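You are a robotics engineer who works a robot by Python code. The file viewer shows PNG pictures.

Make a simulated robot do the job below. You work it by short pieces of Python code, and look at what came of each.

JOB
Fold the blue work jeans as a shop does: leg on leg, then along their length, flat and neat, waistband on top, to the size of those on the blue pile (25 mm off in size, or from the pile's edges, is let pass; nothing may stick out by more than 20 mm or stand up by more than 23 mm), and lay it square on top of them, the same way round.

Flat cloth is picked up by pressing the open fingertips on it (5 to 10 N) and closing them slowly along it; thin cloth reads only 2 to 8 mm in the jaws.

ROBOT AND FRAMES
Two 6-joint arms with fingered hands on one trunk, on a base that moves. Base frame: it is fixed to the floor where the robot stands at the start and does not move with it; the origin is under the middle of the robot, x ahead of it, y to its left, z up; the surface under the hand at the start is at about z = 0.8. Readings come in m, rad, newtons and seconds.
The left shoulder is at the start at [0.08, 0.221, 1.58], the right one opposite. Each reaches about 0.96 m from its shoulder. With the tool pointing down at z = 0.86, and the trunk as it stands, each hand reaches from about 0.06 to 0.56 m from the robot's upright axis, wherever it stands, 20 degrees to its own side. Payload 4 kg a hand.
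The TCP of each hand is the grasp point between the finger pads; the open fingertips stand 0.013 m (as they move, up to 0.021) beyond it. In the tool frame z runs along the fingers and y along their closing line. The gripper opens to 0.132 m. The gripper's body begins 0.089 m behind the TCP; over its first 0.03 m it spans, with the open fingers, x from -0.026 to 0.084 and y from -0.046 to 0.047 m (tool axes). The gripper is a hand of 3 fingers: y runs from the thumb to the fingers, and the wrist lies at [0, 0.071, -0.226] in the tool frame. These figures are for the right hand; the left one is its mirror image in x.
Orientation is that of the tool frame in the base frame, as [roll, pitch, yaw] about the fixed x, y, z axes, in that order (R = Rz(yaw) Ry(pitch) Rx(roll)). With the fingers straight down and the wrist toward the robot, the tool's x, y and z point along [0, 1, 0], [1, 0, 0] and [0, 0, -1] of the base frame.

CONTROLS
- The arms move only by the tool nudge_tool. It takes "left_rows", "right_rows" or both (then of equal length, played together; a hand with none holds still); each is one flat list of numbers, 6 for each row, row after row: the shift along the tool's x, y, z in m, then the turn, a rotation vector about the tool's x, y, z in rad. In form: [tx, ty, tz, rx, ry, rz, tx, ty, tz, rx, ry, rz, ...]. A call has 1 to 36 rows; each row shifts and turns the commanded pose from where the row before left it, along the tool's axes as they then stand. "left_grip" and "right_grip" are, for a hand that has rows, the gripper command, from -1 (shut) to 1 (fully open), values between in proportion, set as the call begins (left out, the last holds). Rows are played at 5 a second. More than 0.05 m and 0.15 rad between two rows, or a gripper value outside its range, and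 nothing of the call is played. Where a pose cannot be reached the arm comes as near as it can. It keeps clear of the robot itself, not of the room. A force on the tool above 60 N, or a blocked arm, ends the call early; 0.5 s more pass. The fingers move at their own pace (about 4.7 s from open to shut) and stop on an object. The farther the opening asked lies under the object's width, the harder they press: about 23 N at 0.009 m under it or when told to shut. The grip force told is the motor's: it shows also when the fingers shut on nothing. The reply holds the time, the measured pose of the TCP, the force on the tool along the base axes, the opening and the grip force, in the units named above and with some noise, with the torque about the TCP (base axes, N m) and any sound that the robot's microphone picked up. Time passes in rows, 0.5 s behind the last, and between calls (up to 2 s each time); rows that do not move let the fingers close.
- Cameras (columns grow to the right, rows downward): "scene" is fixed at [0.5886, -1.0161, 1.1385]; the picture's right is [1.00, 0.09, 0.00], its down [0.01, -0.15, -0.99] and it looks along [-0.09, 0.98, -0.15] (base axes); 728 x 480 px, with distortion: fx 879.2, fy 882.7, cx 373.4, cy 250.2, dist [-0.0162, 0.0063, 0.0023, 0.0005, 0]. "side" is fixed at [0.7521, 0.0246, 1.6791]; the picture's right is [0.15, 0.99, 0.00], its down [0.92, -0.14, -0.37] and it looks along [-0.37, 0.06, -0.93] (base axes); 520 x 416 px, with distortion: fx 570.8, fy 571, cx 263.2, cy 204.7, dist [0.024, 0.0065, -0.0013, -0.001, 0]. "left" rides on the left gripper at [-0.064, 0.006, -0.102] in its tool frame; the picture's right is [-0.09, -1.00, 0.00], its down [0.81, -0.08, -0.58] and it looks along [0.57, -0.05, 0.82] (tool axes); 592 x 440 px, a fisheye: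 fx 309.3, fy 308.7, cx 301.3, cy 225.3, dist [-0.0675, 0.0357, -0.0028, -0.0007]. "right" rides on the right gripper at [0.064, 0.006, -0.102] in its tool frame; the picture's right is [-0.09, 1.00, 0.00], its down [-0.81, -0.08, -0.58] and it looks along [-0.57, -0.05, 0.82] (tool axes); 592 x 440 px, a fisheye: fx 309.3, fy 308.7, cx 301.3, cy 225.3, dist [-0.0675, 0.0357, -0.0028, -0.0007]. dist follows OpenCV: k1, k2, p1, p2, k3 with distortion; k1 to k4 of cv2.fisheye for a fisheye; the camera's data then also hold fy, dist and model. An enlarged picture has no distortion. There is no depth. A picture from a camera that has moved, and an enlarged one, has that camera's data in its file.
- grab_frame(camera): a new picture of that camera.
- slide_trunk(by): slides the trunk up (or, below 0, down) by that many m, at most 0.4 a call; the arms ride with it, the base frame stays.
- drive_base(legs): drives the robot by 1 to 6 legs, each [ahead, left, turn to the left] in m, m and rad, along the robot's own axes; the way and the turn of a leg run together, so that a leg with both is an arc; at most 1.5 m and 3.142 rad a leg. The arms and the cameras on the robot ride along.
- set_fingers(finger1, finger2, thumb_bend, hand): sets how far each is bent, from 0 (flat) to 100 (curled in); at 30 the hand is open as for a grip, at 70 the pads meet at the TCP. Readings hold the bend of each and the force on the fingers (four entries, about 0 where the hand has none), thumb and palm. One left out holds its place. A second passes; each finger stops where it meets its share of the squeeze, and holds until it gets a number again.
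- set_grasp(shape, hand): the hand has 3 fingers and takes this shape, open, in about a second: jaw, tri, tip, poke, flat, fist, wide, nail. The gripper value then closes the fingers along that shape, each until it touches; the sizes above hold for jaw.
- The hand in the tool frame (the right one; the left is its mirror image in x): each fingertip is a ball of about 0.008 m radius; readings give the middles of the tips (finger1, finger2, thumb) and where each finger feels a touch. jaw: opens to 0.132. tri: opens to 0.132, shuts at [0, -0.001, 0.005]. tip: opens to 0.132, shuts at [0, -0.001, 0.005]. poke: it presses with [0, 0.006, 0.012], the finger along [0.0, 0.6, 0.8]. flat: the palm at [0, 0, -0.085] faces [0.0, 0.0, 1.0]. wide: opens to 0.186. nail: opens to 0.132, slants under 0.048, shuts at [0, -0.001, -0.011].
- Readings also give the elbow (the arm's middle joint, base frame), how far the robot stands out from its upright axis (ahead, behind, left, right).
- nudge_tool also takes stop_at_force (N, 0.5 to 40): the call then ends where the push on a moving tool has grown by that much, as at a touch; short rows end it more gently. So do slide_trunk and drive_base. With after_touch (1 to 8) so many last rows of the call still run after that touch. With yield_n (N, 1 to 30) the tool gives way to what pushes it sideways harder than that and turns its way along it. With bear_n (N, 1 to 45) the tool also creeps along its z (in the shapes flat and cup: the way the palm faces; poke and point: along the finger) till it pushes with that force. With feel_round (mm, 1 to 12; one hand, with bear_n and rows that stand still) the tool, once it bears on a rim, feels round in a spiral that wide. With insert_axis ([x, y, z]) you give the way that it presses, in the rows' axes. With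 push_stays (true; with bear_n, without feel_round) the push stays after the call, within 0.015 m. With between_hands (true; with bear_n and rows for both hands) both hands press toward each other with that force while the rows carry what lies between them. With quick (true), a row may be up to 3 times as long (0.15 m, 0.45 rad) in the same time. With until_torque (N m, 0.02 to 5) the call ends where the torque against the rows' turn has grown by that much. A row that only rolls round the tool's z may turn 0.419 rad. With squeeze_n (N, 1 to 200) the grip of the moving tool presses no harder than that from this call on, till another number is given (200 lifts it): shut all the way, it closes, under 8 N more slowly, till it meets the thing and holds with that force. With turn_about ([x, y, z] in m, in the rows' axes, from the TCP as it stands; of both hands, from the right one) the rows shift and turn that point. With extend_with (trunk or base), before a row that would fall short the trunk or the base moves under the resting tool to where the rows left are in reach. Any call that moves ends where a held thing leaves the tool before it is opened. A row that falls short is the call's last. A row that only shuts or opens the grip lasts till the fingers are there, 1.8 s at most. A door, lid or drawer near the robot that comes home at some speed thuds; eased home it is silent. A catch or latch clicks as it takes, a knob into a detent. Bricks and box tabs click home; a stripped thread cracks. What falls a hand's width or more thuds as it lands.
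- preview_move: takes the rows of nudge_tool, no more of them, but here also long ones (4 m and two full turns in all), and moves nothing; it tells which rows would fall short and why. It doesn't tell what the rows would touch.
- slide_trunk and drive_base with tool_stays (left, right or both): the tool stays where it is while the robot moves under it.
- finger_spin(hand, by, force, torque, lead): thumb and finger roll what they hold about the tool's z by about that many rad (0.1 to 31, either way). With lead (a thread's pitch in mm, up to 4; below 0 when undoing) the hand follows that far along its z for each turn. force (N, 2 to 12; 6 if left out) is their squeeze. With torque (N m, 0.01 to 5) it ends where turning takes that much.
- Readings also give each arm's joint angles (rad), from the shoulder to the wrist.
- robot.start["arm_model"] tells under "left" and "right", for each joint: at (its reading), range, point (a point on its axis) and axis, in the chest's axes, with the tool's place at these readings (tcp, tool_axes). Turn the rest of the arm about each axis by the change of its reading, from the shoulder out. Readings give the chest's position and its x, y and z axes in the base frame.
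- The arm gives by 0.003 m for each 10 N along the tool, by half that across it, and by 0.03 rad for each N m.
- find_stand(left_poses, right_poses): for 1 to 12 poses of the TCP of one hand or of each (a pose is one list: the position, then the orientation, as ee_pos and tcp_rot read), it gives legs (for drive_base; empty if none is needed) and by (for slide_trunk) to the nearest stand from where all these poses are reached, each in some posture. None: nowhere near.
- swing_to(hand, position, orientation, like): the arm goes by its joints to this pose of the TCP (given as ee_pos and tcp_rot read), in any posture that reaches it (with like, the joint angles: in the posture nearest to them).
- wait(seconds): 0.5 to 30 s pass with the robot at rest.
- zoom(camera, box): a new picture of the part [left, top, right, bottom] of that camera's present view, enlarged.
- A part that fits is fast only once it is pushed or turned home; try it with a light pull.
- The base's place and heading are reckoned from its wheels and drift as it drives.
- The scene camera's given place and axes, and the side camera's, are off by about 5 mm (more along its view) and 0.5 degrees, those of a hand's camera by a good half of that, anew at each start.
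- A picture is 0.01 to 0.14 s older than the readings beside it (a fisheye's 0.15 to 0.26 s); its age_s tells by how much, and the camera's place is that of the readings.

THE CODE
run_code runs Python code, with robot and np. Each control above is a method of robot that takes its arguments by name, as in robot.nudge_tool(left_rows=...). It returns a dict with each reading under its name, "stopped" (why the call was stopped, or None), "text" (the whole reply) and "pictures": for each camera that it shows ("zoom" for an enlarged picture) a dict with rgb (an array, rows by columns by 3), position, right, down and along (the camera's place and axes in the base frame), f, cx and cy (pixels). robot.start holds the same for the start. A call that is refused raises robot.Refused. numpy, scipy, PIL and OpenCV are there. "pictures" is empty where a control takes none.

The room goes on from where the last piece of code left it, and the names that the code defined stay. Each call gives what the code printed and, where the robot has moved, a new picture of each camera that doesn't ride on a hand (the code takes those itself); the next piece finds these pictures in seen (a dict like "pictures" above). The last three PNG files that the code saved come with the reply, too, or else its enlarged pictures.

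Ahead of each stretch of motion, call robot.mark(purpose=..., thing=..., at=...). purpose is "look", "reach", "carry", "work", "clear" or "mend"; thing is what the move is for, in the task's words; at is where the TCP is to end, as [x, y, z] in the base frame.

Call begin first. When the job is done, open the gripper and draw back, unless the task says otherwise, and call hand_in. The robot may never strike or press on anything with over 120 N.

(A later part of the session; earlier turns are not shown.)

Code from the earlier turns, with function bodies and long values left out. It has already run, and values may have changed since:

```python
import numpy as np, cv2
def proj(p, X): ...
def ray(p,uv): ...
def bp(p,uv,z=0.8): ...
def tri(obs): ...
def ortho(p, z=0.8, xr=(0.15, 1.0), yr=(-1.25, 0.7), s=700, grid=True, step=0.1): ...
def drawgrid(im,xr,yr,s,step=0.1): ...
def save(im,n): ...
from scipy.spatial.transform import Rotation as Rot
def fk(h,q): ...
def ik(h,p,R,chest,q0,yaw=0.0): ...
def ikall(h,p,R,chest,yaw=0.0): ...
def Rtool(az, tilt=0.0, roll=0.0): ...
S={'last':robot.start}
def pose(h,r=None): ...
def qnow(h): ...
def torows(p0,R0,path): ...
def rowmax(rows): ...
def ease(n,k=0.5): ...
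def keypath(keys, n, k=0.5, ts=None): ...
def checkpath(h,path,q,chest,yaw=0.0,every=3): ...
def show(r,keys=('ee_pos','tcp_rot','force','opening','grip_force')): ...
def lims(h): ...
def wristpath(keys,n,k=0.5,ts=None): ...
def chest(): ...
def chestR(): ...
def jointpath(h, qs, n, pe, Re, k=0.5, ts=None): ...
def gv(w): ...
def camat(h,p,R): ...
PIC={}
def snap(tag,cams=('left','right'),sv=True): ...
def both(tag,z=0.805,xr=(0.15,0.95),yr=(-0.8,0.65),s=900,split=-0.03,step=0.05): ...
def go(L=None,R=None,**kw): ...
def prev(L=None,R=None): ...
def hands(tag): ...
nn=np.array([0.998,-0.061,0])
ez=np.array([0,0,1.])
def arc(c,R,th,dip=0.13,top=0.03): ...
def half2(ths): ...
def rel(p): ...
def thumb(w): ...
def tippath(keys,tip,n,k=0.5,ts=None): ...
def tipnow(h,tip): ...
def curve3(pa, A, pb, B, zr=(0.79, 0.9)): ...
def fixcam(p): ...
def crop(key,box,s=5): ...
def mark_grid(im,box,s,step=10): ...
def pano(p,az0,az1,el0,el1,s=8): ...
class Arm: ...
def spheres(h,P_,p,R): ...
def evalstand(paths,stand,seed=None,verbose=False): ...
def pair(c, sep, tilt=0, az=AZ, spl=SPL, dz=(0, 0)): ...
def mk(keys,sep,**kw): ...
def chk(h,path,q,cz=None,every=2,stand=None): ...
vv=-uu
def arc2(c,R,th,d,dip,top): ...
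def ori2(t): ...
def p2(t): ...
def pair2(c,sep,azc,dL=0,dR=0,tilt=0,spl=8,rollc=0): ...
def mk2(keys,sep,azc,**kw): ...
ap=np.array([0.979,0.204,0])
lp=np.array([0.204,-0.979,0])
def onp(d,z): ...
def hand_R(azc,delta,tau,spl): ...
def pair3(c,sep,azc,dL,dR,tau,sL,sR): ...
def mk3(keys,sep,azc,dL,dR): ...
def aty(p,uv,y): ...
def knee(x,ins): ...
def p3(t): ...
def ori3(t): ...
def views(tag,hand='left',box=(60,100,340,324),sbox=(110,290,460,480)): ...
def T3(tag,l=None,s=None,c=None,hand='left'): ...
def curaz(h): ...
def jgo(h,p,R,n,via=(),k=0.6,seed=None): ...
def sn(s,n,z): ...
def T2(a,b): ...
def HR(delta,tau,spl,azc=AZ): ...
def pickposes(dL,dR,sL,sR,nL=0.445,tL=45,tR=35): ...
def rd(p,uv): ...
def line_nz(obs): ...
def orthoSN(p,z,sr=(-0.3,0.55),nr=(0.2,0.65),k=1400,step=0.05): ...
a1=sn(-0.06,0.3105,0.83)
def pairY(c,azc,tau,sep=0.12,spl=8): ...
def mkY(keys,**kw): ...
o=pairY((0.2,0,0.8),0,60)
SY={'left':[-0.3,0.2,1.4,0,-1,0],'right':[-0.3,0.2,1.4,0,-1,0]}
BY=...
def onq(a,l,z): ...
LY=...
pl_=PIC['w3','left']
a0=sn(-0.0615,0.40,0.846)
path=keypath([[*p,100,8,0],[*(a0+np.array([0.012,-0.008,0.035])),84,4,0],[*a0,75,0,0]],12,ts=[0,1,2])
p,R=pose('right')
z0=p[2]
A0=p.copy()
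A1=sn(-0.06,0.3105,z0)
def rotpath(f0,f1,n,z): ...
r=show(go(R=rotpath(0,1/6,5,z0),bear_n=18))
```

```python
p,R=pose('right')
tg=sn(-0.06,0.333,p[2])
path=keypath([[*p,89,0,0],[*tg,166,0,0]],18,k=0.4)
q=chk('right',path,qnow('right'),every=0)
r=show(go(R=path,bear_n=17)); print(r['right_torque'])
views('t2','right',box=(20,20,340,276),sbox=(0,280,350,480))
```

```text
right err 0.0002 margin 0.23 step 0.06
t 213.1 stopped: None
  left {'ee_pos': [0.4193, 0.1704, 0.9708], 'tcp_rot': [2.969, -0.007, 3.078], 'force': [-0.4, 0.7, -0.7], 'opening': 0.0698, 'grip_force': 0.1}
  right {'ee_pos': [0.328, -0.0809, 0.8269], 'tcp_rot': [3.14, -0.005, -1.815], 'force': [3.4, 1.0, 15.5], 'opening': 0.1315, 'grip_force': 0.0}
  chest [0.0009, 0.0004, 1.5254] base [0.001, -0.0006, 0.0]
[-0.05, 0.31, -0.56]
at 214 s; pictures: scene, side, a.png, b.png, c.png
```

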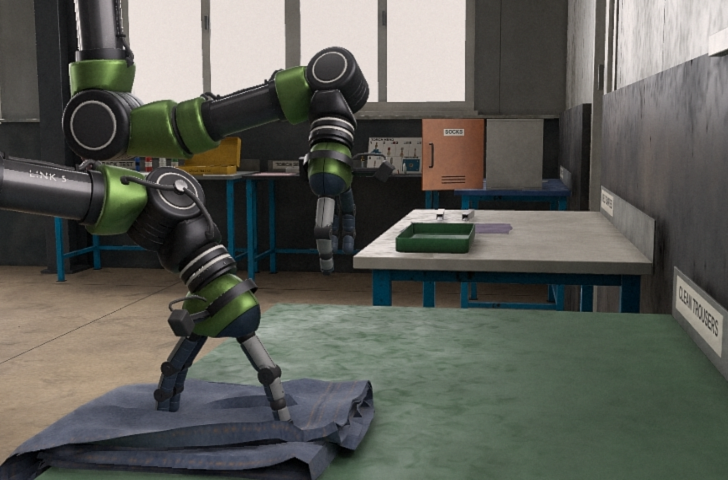

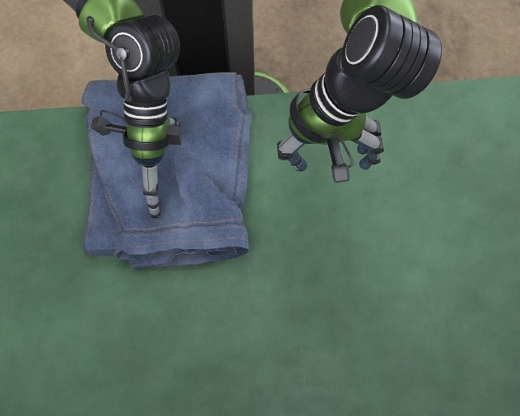

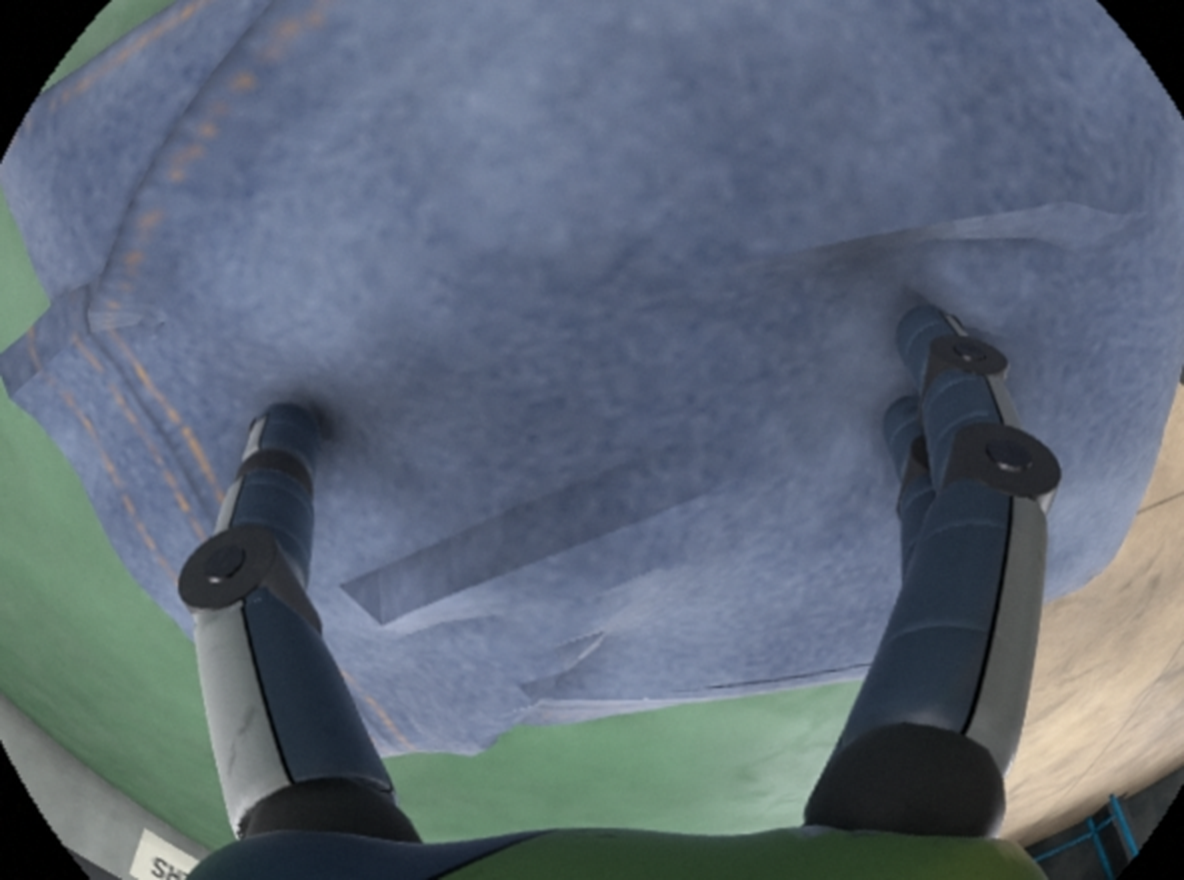

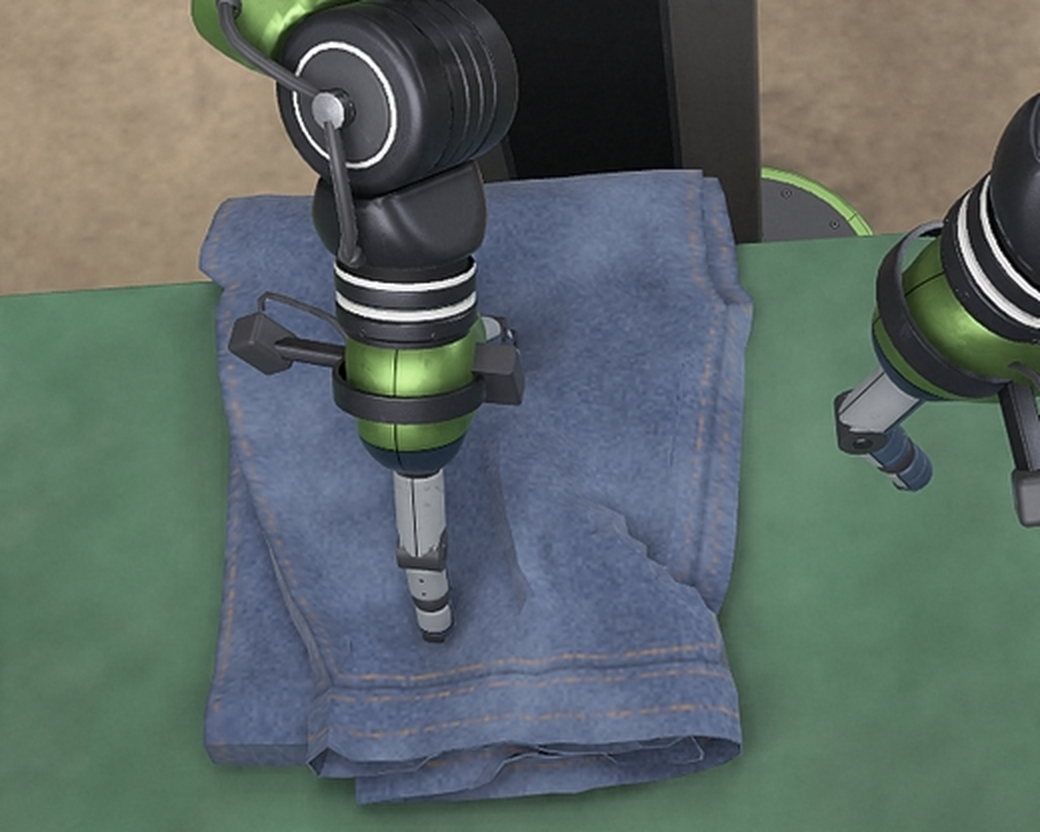

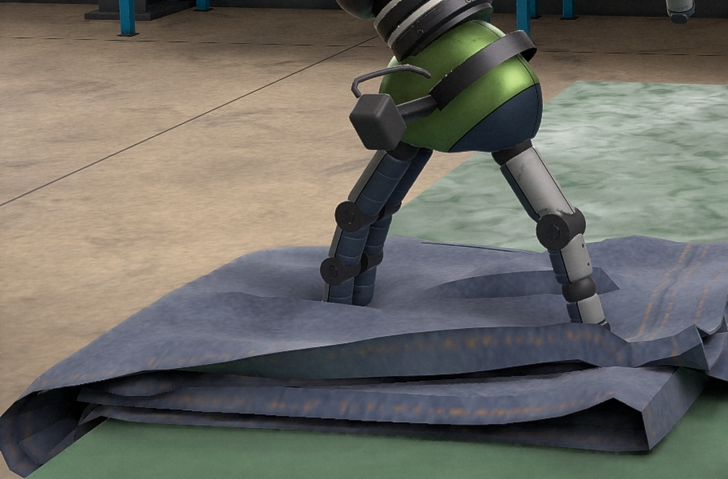

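```python
z=fixcam(robot.zoom(camera='scene',box=[0,390,136,480])['pictures']['zoom']); PIC['t2','cz2']=z
im=np.clip(255*(z['rgb']/255.)**0.6*1.4-30,0,255).astype(np.uint8)
im=cv2.resize(im,None,fx=1.6,fy=1.6,interpolation=cv2.INTER_CUBIC)
s0=-0.195
for n_ in np.arange(0.10,0.26,0.02):
    for z_ in (0.76,0.78,0.80,0.82,0.84):
        u=np.ravel((proj(z,sn(s0,n_,z_+0.0015))+0.5)*1.6-0.5); cv2.circle(im,tuple(int(v) for v in u),2,(255,0,0),-1)
        if z_ in (0.84,): cv2.putText(im,'%.2f'%n_,(int(u[0])-15,int(u[1])-8),0,0.5,(255,255,0),1)
save(im,'a.png')
save(orthoSN(PIC['t2','side'],0.825,sr=(-0.3,0.2),nr=(0.05,0.55),k=2000),'b.png')
sp=PIC['t2','side']
for uv in [(0,113),(80,108),(260,97),(300,95),(519,76)]:
    X=np.ravel(bp(sp,uv,0.8015)); print(uv,X@vv,X@nn)
```

```text
(0, 113) -0.3429499394002741 0.18903682722430415
(80, 108) -0.20462075431700877 0.1903955118553188
(260, 97) 0.11381404107524899 0.19511990067860832
(300, 95) 0.18543401505227708 0.197294640568606
(519, 76) 0.5833646505993901 0.193848253216945
at 214 s; pictures: a.png, b.png
```

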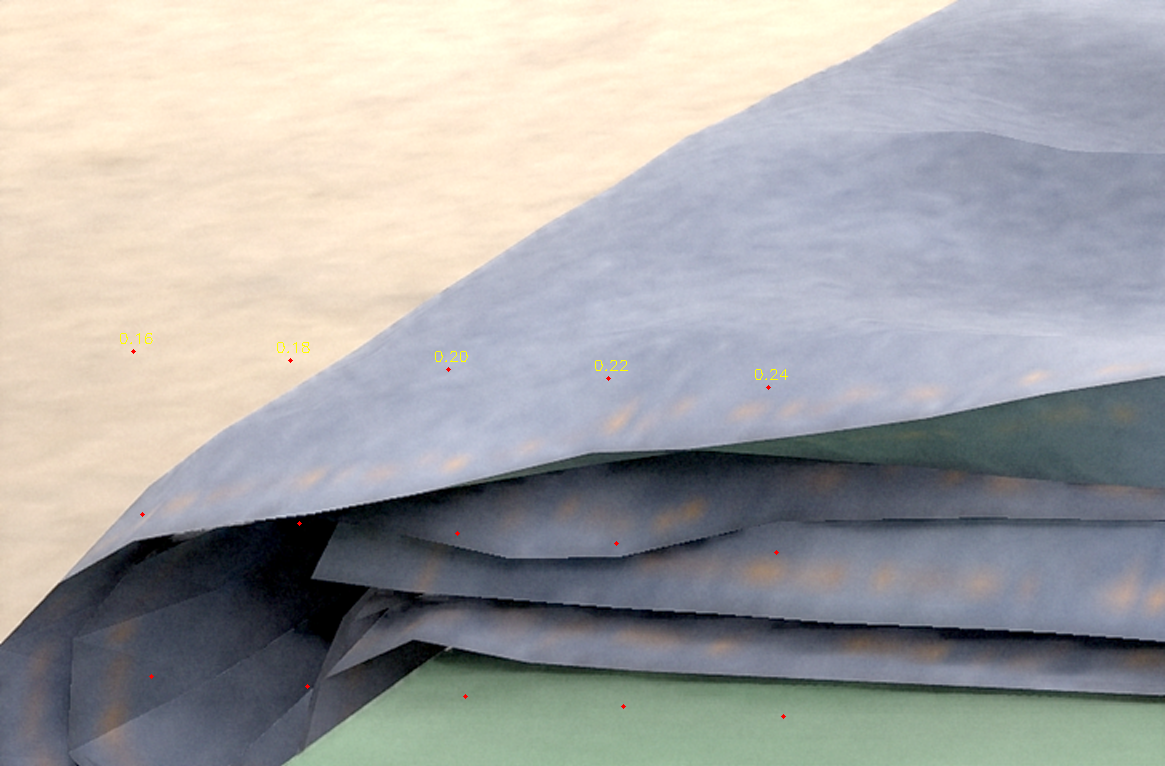

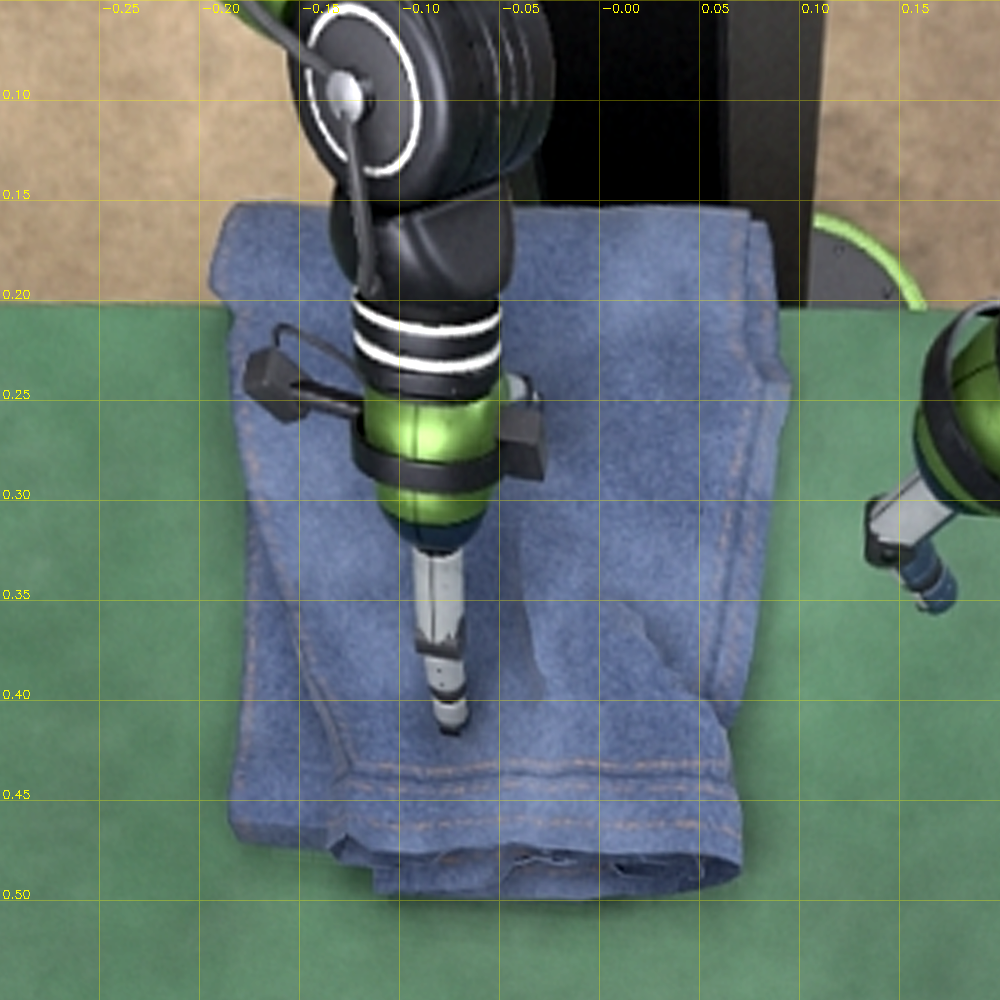

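```python
p,R=pose('right')
tg=p-nn*0.023
robot.mark(purpose='work',thing='blue work jeans',at=[float(v) for v in tg])
r=show(go(R=keypath([[*p,166,0,0],[*tg,166,0,0]],4),bear_n=14)); print(r['right_torque'])
views('t3','right',box=(20,20,340,276),sbox=(0,280,350,480))
snap('t3',cams=('left',),sv=False)
z=robot.zoom(camera='left',box=[380,150,592,400])['pictures']['zoom']; PIC['t3','lz']=z
save(cv2.resize(z['rgb'],None,fx=2,fy=2,interpolation=cv2.INTER_CUBIC),'a.png')
```

```text
t 215.0 stopped: None
  left {'ee_pos': [0.4197, 0.1702, 0.9706], 'tcp_rot': [2.969, -0.007, 3.078], 'force': [-0.9, 0.3, -1.0], 'opening': 0.0698, 'grip_force': 0.1}
  right {'ee_pos': [0.3062, -0.0795, 0.8276], 'tcp_rot': [3.136, 0.0, -1.799], 'force': [4.5, 0.1, 14.2], 'opening': 0.1318, 'grip_force': 0.1}
  chest [0.0015, 0.0001, 1.5254] base [0.001, -0.0006, 0.0]
[0.01, 0.1, -0.08]
at 220 s; pictures: scene, side, b.png, c.png, a.png
```

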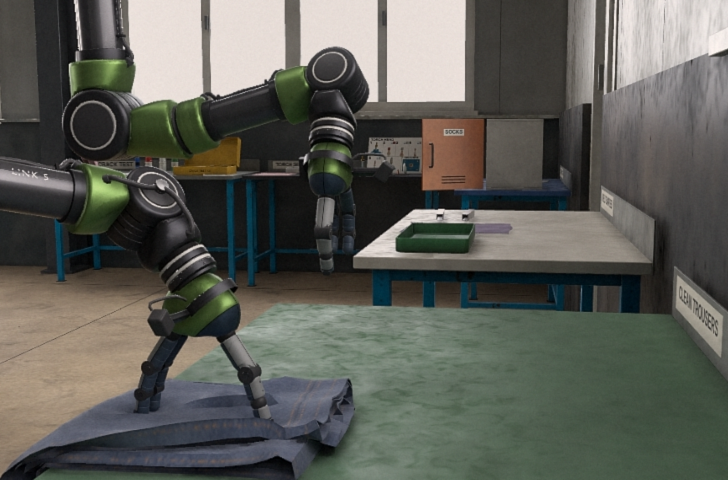

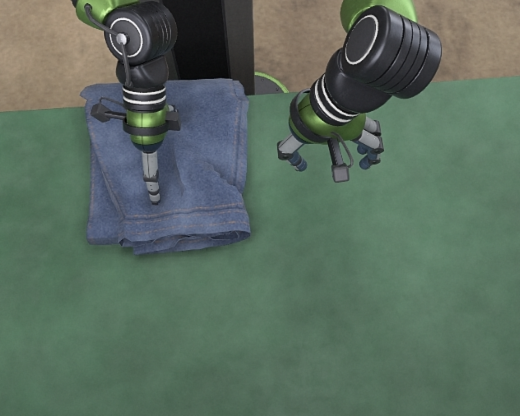

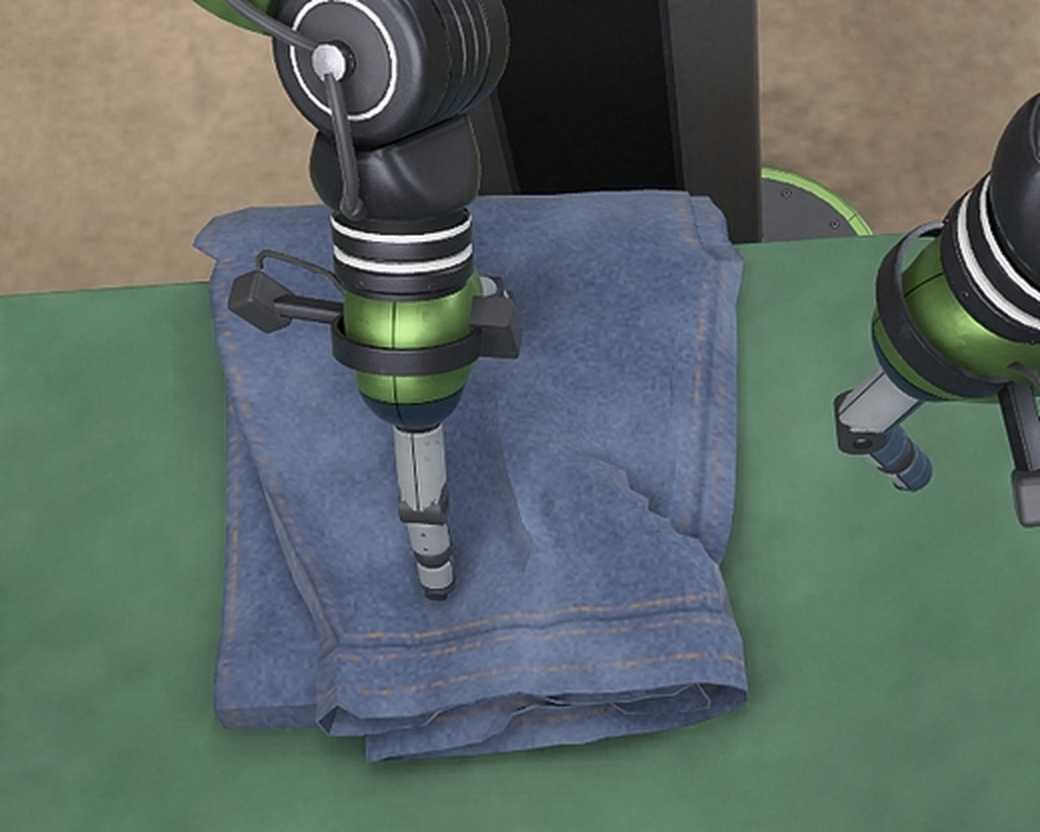

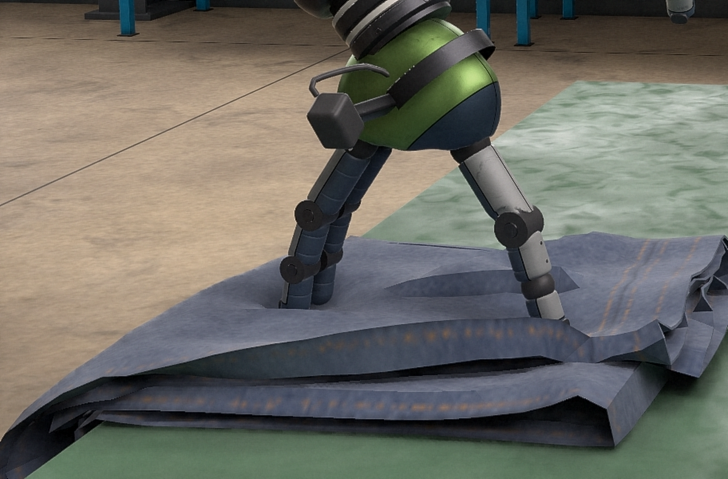

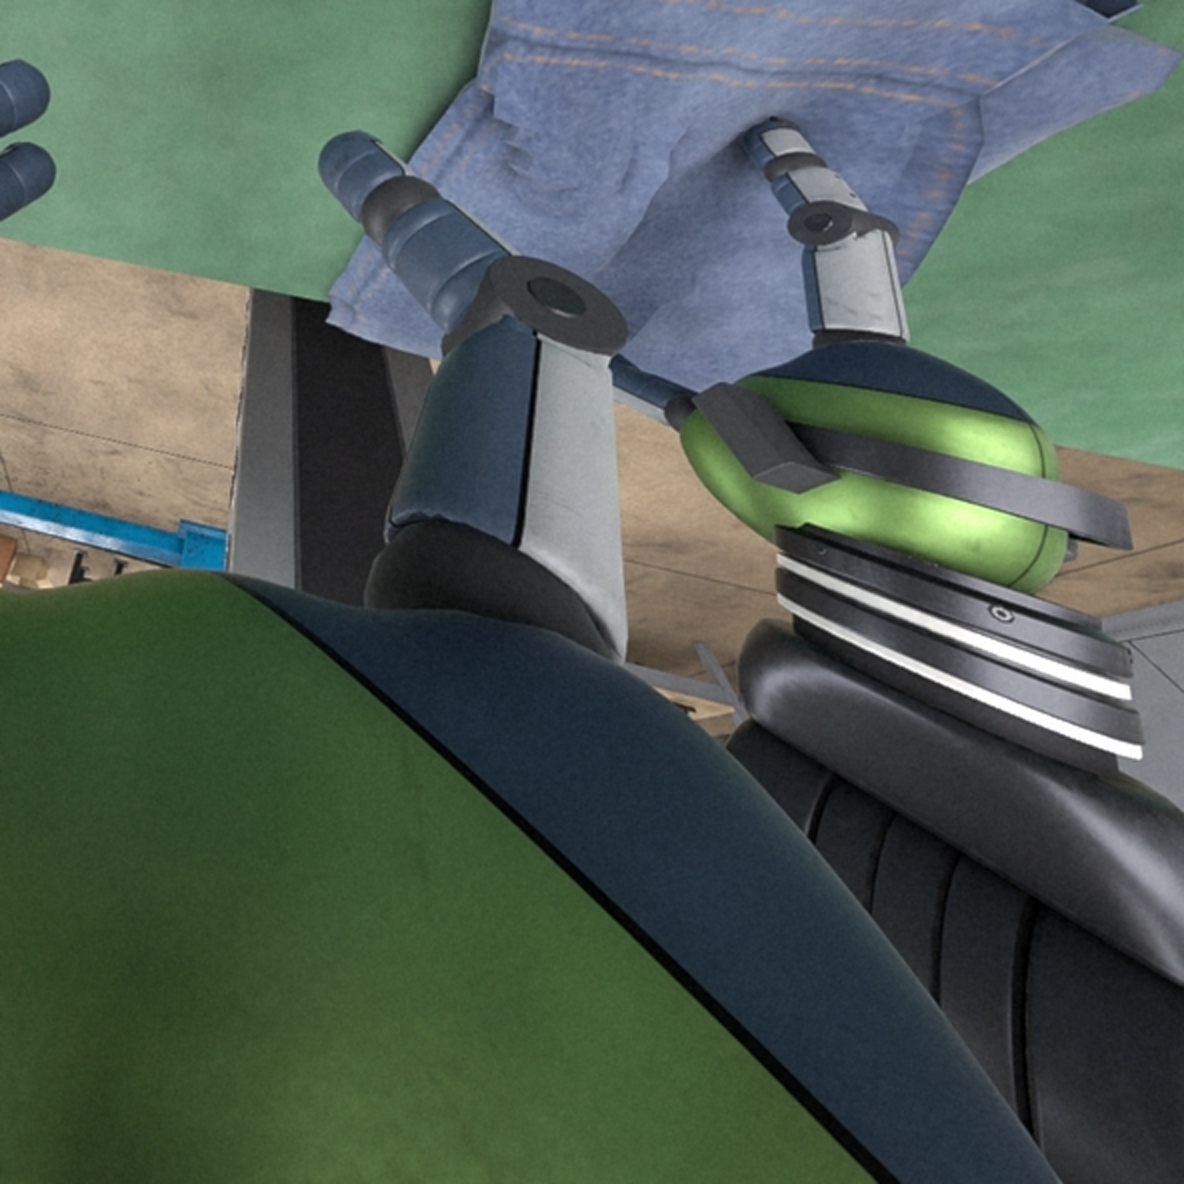

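```python
p,R=pose('right')
tg=p+nn*0.027
robot.mark(purpose='mend',thing='blue work jeans',at=[float(v) for v in tg])
r=show(go(R=keypath([[*p,167,0,0],[*tg,165,0,0]],4),bear_n=14)); print(r['right_torque'])
views('t4','right',box=(20,20,340,276),sbox=(0,280,350,480))
z=fixcam(robot.zoom(camera='scene',box=[0,390,136,480])['pictures']['zoom']); PIC['t4','cz2']=z
im=np.clip(255*(z['rgb']/255.)**0.6*1.4-30,0,255).astype(np.uint8)
save(cv2.resize(im,None,fx=1.6,fy=1.6,interpolation=cv2.INTER_CUBIC),'a.png')
```

```text
t 222.7 stopped: None
  left {'ee_pos': [0.4184, 0.1707, 0.971], 'tcp_rot': [2.969, -0.005, 3.078], 'force': [-0.1, 1.1, -1.0], 'opening': 0.0698, 'grip_force': 0.0}
  right {'ee_pos': [0.3277, -0.082, 0.827], 'tcp_rot': [-3.14, 0.0, -1.829], 'force': [-7.5, 0.9, 14.2], 'opening': 0.1312, 'grip_force': 0.1}
  chest [-0.001, 0.0005, 1.5254] base [0.0009, -0.0006, 0.0]
[0.04, 0.29, 0.03]
at 224 s; pictures: scene, side, b.png, c.png, a.png
```

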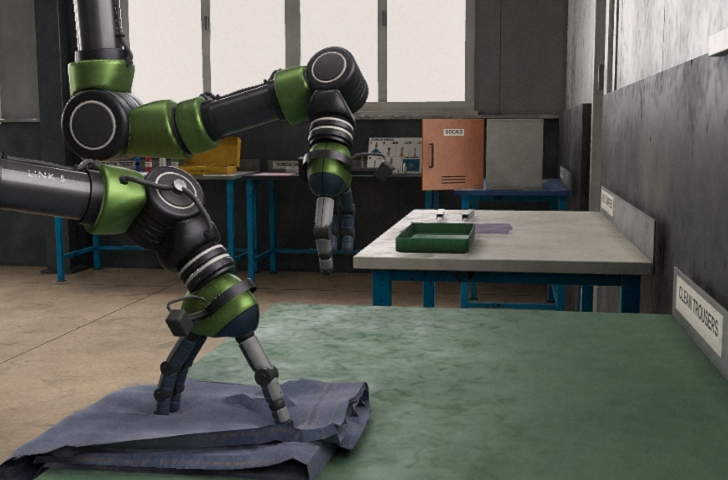

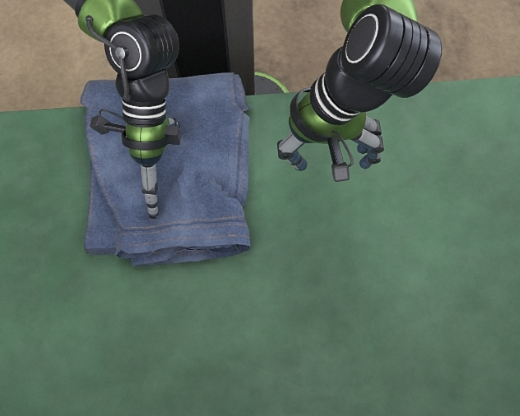

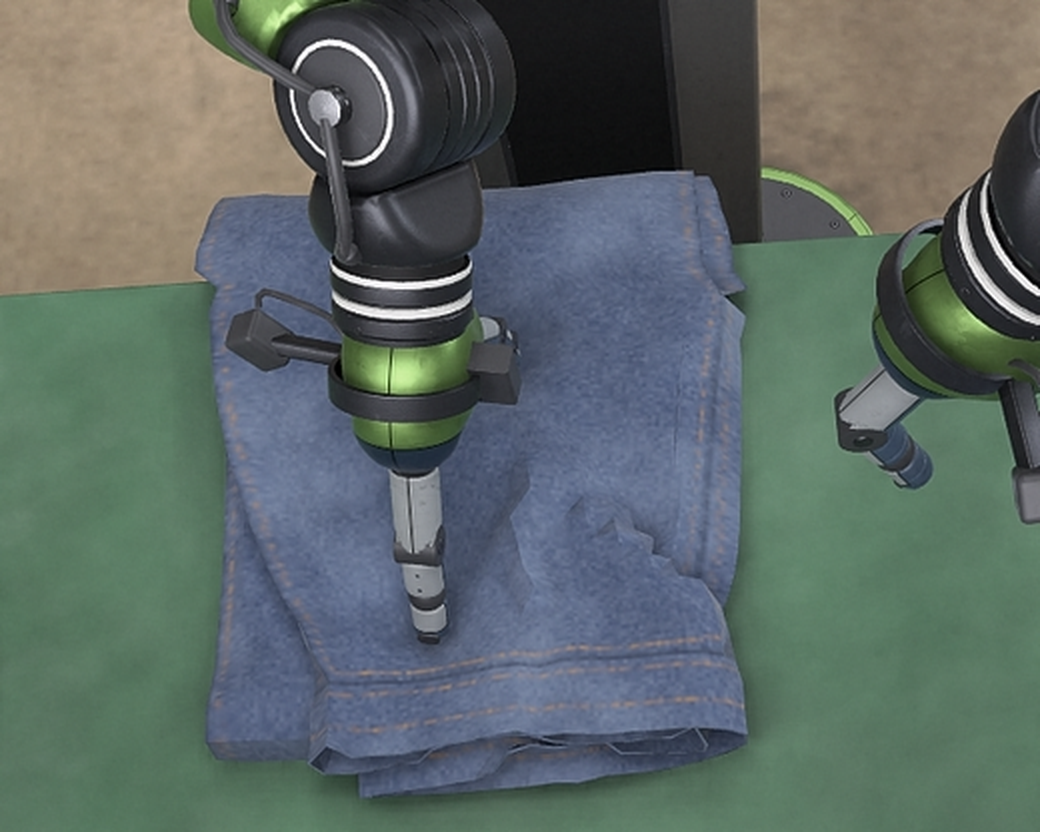

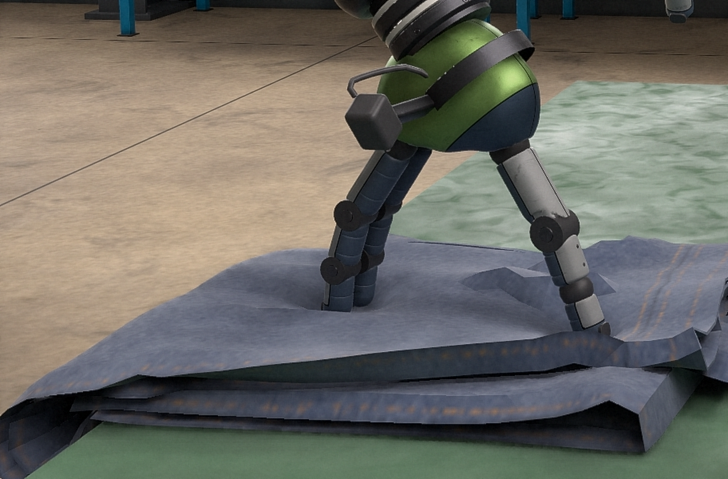

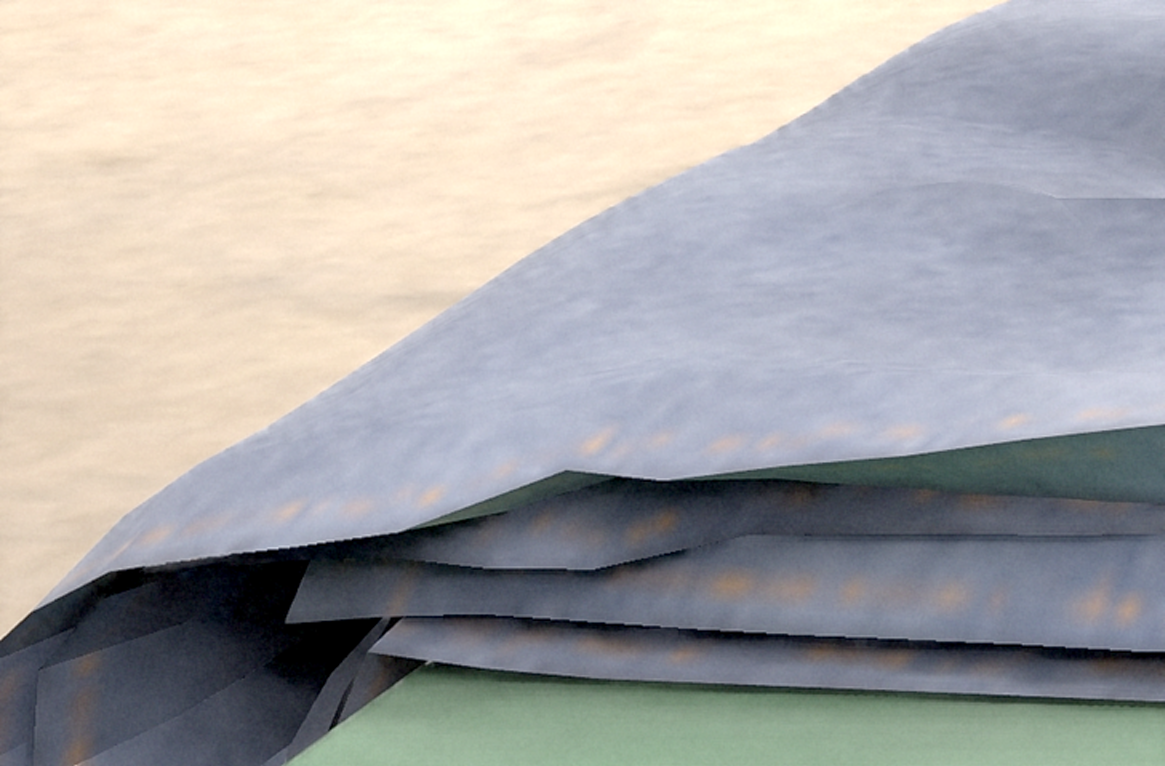

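```python
AZT=-3.5
def RY(h,tau,azc=AZT,spl=13): return hand_R(azc,0,tau,-spl if h=='left' else spl)
# stand after the drive
NB,SB=-0.36,-0.055
B1=sn(SB,NB,0); CZ1=1.355
Rb1=Rot.from_euler('z',np.radians(AZT)).as_matrix()
PRE={'left':(sn(0.04,0.06,0.80),RY('left',80)),'right':(sn(-0.155,0.04,0.80),RY('right',80))}
c0=chest()
REL={h:(c0+Rb1.T@(PRE[h][0]-np.array([B1[0],B1[1],CZ1])),Rb1.T@PRE[h][1]) for h in PRE}
for h in REL: print(h,REL[h][0])
p,R=pose('right')
PR=jgo('right',*REL['right'],22,via=[(p+[-0.002,0,0.03],Rtool(165,0,0)),(np.array([0.36,-0.10,0.92]),Rtool(120,15,0))],seed=None)
PL=jgo('left',*REL['left'],22,via=[(np.array([0.42,0.16,0.975]),Rtool(60,25,0))])
o=evalstand({'left':PL,'right':PR},(0.001,0,0,c0[2]),{'left':qnow('left'),'right':qnow('right')},True)
for a,b in zip(PL,PR): print(a[0],b[0],'lowest R %.3f'%min((b[0]+b[1]@np.array(t))[2]-0.009 for t in ([0,0.074,0.005],[0,-0.075,0.004])))
prev(PL,PR)
```

```text
left [0.419 0.096 0.97 ]
right [ 0.399 -0.099  0.97 ]
right [[-0.717 -0.339  1.705 -0.668 -1.035 -1.913]
 [-0.711 -0.353  1.802 -0.634 -1.104 -1.977]
 [-0.432 -0.194  1.888 -0.434 -1.648 -1.707]
 [-0.533 -0.61   1.937 -0.274 -0.664  0.482]]
left [[-0.058 -0.091  1.939  0.545 -1.817  1.709]
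 [-0.26  -0.094  1.947  0.27  -1.916  1.392]
 [-0.49  -0.561  1.915 -0.225 -0.679  0.407]]
0 [-0.063 -0.084  1.928  0.537 -1.829  1.706] [-0.712 -0.334  1.703 -0.664 -1.035 -1.931] clr 0.145 col 0.106 err 0.000
1 [-0.073 -0.085  1.929  0.527 -1.843  1.703] [-0.713 -0.337  1.711 -0.663 -1.037 -1.943] clr 0.142 col 0.106 err 0.000
2 [-0.086 -0.085  1.931  0.514 -1.858  1.695] [-0.713 -0.34   1.722 -0.662 -1.04  -1.955] clr 0.139 col 0.106 err 0.000
3 [-0.101 -0.086  1.933  0.497 -1.872  1.682] [-0.713 -0.343  1.734 -0.659 -1.045 -1.965] clr 0.136 col 0.106 err 0.000
4 [-0.118 -0.086  1.935  0.476 -1.886  1.662] [-0.712 -0.345  1.747 -0.655 -1.054 -1.973] clr 0.133 col 0.106 err 0.000
5 [-0.138 -0.087  1.937  0.451 -1.897  1.634] [-0.712 -0.347  1.762 -0.65  -1.066 -1.978] clr 0.130 col 0.106 err 0.000
6 [-0.159 -0.088  1.939  0.422 -1.906  1.598] [-0.711 -0.348  1.777 -0.643 -1.081 -1.98 ] clr 0.127 col 0.106 err 0.000
7 [-0.182 -0.089  1.94   0.389 -1.911  1.554] [-0.71  -0.349  1.793 -0.634 -1.101 -1.979] clr 0.125 col 0.106 err 0.000
8 [-0.206 -0.09   1.941  0.352 -1.914  1.503] [-0.695 -0.341  1.81  -0.619 -1.146 -1.972] clr 0.124 col 0.105 err 0.000
9 [-0.232 -0.092  1.943  0.312 -1.915  1.448] [-0.643 -0.312  1.828 -0.589 -1.253 -1.946] clr 0.124 col 0.103 err 0.000
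10 [-0.258 -0.093  1.944  0.27  -1.916  1.39 ] [-0.571 -0.271  1.845 -0.549 -1.393 -1.902] clr 0.109 col 0.099 err 0.000
11 [-0.285 -0.104  1.944  0.225 -1.89   1.322] [-0.499 -0.231  1.862 -0.504 -1.528 -1.841] clr 0.101 col 0.096 err 0.000
12 [-0.312 -0.133  1.944  0.175 -1.818  1.238] [-0.448 -0.202  1.877 -0.462 -1.623 -1.769] clr 0.101 col 0.096 err 0.000
13 [-0.338 -0.175  1.942  0.123 -1.71   1.14 ] [-0.434 -0.195  1.89  -0.428 -1.647 -1.684] clr 0.104 col 0.096 err 0.000
14 [-0.364 -0.227  1.939  0.069 -1.576  1.034] [-0.436 -0.217  1.901 -0.399 -1.6   -1.51 ] clr 0.110 col 0.090 err 0.000
15 [-0.388 -0.284  1.936  0.016 -1.427  0.925] [-0.441 -0.261  1.91  -0.372 -1.502 -1.244] clr 0.086 col 0.086 err 0.000
16 [-0.411 -0.343  1.933 -0.036 -1.273  0.817] [-0.45  -0.32   1.919 -0.349 -1.367 -0.925] clr 0.068 col 0.087 err 0.000
17 [-0.433 -0.399  1.929 -0.084 -1.123  0.713] [-0.464 -0.385  1.925 -0.329 -1.215 -0.588] clr 0.066 col 0.089 err 0.000
18 [-0.452 -0.452  1.926 -0.129 -0.984  0.619] [-0.482 -0.452  1.931 -0.312 -1.057 -0.26 ] clr 0.077 col 0.090 err 0.000
19 [-0.468 -0.497  1.922 -0.168 -0.861  0.536] [-0.502 -0.514  1.935 -0.299 -0.907  0.038] clr 0.079 col 0.092 err 0.000
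20 [-0.482 -0.535  1.92  -0.201 -0.758  0.466] [-0.522 -0.569  1.938 -0.288 -0.773  0.292] clr 0.071 col 0.092 err 0.000
21 [-0.493 -0.565  1.917 -0.228 -0.678  0.412] [-0.54  -0.613  1.94  -0.282 -0.664  0.494] clr 0.071 col 0.093 err 0.000
[0.416 0.17  0.971] [ 0.328 -0.083  0.829] lowest R 0.814
[0.413 0.17  0.971] [ 0.328 -0.083  0.831] lowest R 0.817
[0.41  0.169 0.971] [ 0.328 -0.084  0.834] lowest R 0.819
[0.408 0.168 0.972] [ 0.328 -0.084  0.837] lowest R 0.823
[0.407 0.168 0.972] [ 0.328 -0.084  0.841] lowest R 0.826
[0.406 0.167 0.972] [ 0.328 -0.084  0.845] lowest R 0.831
[0.407 0.166 0.972] [ 0.328 -0.083  0.85 ] lowest R 0.836
[0.41  0.165 0.972] [ 0.328 -0.082  0.855] lowest R 0.841
[0.413 0.164 0.972] [ 0.329 -0.084  0.861] lowest R 0.847
[0.417 0.162 0.973] [ 0.335 -0.091  0.872] lowest R 0.854
[0.422 0.16  0.974] [ 0.342 -0.1    0.886] lowest R 0.864
[0.427 0.158 0.972] [ 0.349 -0.106  0.901] lowest R 0.875
[0.434 0.154 0.965] [ 0.356 -0.106  0.914] lowest R 0.884
[0.441 0.151 0.957] [ 0.362 -0.097  0.92 ] lowest R 0.887
[0.448 0.147 0.949] [ 0.373 -0.084  0.919] lowest R 0.883
[0.453 0.142 0.945] [ 0.39  -0.072  0.916] lowest R 0.876
[0.454 0.136 0.945] [ 0.406 -0.063  0.919] lowest R 0.870
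[0.452 0.128 0.948] [ 0.418 -0.062  0.928] lowest R 0.869
[0.446 0.12  0.953] [ 0.422 -0.067  0.941] lowest R 0.871
[0.438 0.111 0.959] [ 0.418 -0.077  0.954] lowest R 0.876
[0.428 0.103 0.965] [ 0.409 -0.089  0.964] lowest R 0.882
[0.419 0.096 0.97 ] [ 0.399 -0.099  0.97 ] lowest R 0.887
L (22, np.float64(0.0141), np.float64(0.175))
R (22, np.float64(0.0206), np.float64(0.328))
every row is in reach
at 224 s; pictures: scene, side
```

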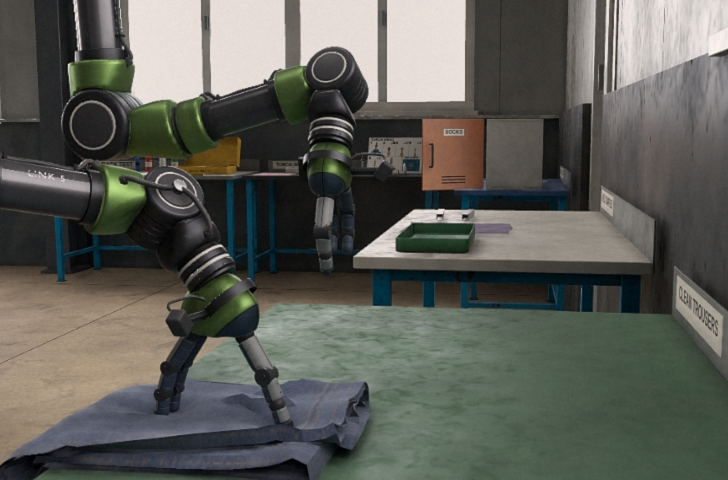

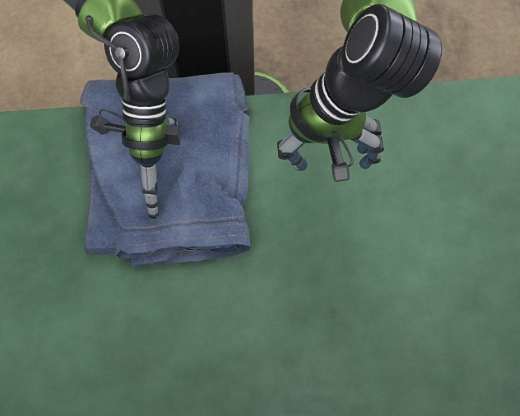

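```python
print(np.abs(RY('left',80,0)-Rtool(0,80,-13)).max(),np.abs(RY('left',80,0)-Rtool(0,80,13)).max())
SGN={'left':-1 if np.abs(RY('left',80,0)-Rtool(0,80,-13)).max()<1e-6 else 1}; SGN['right']=-SGN['left']
p,R=pose('right'); pl,_=pose('left')
up=keypath([[*p,165,0,0],[*(p+[-0.002,0,0.036]),165,0,0]],5,k=0.3)[:-1]
PR=up+keypath([[*(p+[-0.002,0,0.036]),165,0,0],[0.345,-0.095,0.915,130,10,2*SGN['right']],[0.385,-0.10,0.955,60,48,8*SGN['right']],[*REL['right'][0],0,80,13*SGN['right']]],30,k=0.25,ts=[0,37,116,184])
PL=keypath([[*pl,86.5,10,0],[*REL['left'][0],0,80,13*SGN['left']]],34,k=0.6)
o=evalstand({'left':PL,'right':PR},(0.001,0,0,c0[2]),{'left':qnow('left'),'right':qnow('right')}); print(o and o[:2])
ok=prev(PL,PR)
if ok and rowmax(torows(*pose('right'),PR))[2]<0.15:
    robot.mark(purpose='reach',thing='blue work jeans',at=[float(v) for v in PRE['left'][0]])
    r=show(go(PL,PR,left_grip=gv(0.085)))
    hands('t5')
```

```text
0.0 0.44990210868772995
(np.float64(0.1573258069911343), np.float64(0.038898308210324126))
L (34, np.float64(0.003), np.float64(0.082))
R (34, np.float64(0.0144), np.float64(0.121))
every row is in reach
t 232.4 stopped: None
  left {'ee_pos': [0.4214, 0.094, 0.9702], 'tcp_rot': [1.738, 0.035, 1.352], 'force': [2.7, -0.5, 1.6], 'opening': 0.0835, 'grip_force': 0.1}
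  right {'ee_pos': [0.4004, -0.1005, 0.9653], 'tcp_rot': [1.737, -0.031, 1.793], 'force': [2.3, 3.2, 5.3], 'opening': 0.1318, 'grip_force': 0.0}
  chest [0.0003, -0.0001, 1.5254] base [0.001, -0.0006, 0.0]
at 232 s; pictures: scene, side, t5.png
```

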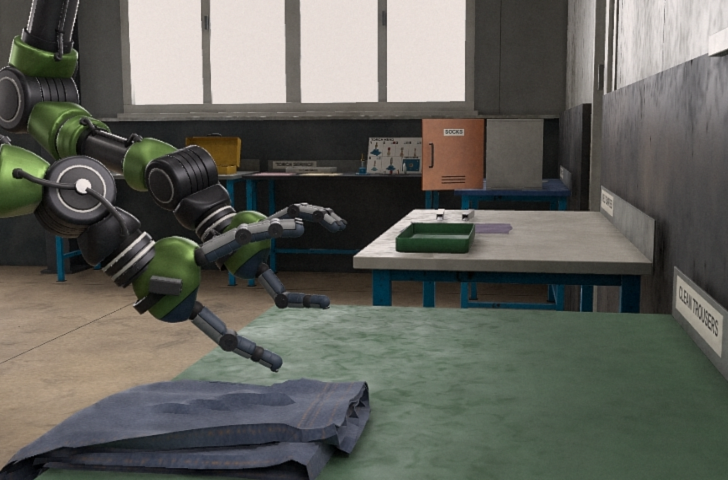

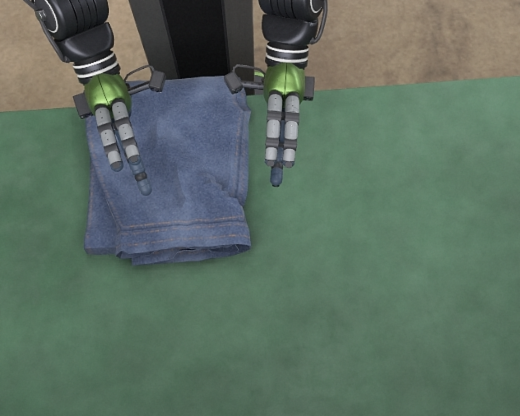

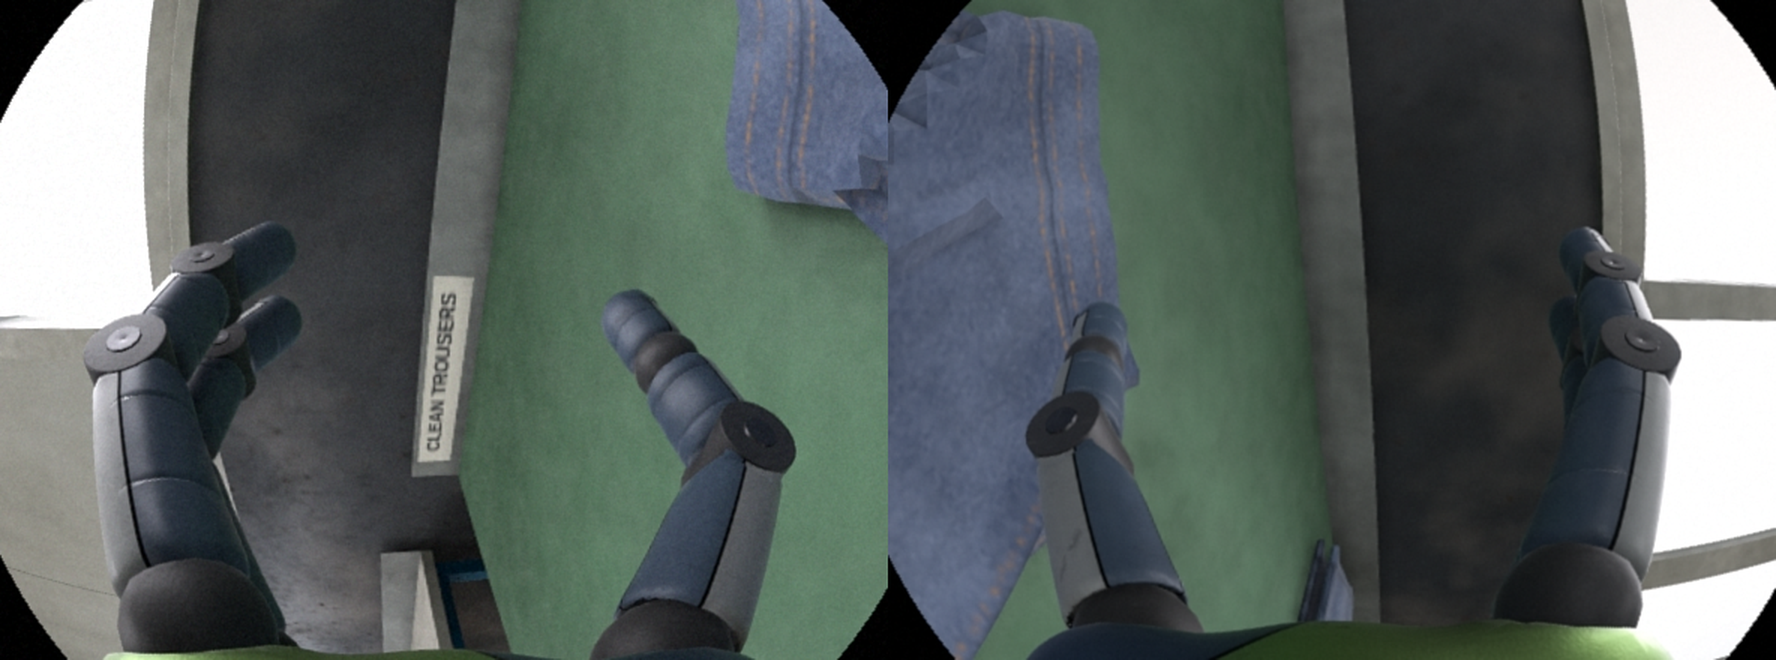

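```python
def basepose(): 
    b=S['last']['robot x, y, heading']; return np.array(b,float)
def leg_to(x,y,psi,frm=None):
    b=basepose() if frm is None else np.array(frm,float); th=psi-b[2]; c_,s_=np.cos(b[2]),np.sin(b[2])
    d=np.array([[c_,s_],[-s_,c_]])@(np.array([x,y])-b[:2])
    if abs(th)>1e-6:
        V=np.array([[np.sin(th),-(1-np.cos(th))],[1-np.cos(th),np.sin(th)]])/th; d=np.linalg.solve(V,d)
    return [float(d[0]),float(d[1]),float(th)]
lg=leg_to(B1[0],B1[1],np.radians(AZT)); print(lg)
robot.mark(purpose='reach',thing='blue work jeans',at=[float(v) for v in PRE['left'][0]])
r=show(robot.drive_base(legs=[lg]))
print(pose('left')[0]@nn,pose('right')[0]@nn)
if r['stopped'] is None and pose('left')[0]@nn<0.075:
    r=show(robot.slide_trunk(by=-0.17))
hands('t6')
```

```text
[-0.3625344520547297, -0.04342654496559354, -0.061086523819801536]
t 234.6 stopped: None
  left {'ee_pos': [0.0484, 0.037, 0.971], 'tcp_rot': [1.737, 0.034, 1.296], 'force': [2.7, -1.2, 1.6], 'opening': 0.0835, 'grip_force': 0.1}
  right {'ee_pos': [0.0168, -0.1561, 0.9665], 'tcp_rot': [1.734, -0.031, 1.736], 'force': [1.7, 2.7, 5.2], 'opening': 0.1318, 'grip_force': 0.0}
  chest [-0.3801, -0.0332, 1.5253] base [-0.3713, -0.0334, -0.055]
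0.046046199999999995 0.026288499999999996
t 237.4 stopped: None
  left {'ee_pos': [0.0502, 0.0378, 0.8005], 'tcp_rot': [1.738, 0.035, 1.296], 'force': [3.1, -1.0, 1.8], 'opening': 0.0835, 'grip_force': 0.0}
  right {'ee_pos': [0.0185, -0.1564, 0.7957], 'tcp_rot': [1.737, -0.031, 1.734], 'force': [2.2, 2.9, 4.9], 'opening': 0.1318, 'grip_force': 0.0}
  chest [-0.3748, -0.0329, 1.3558] base [-0.3716, -0.0334, -0.055]
at 237 s; pictures: scene, side, t6.png
```

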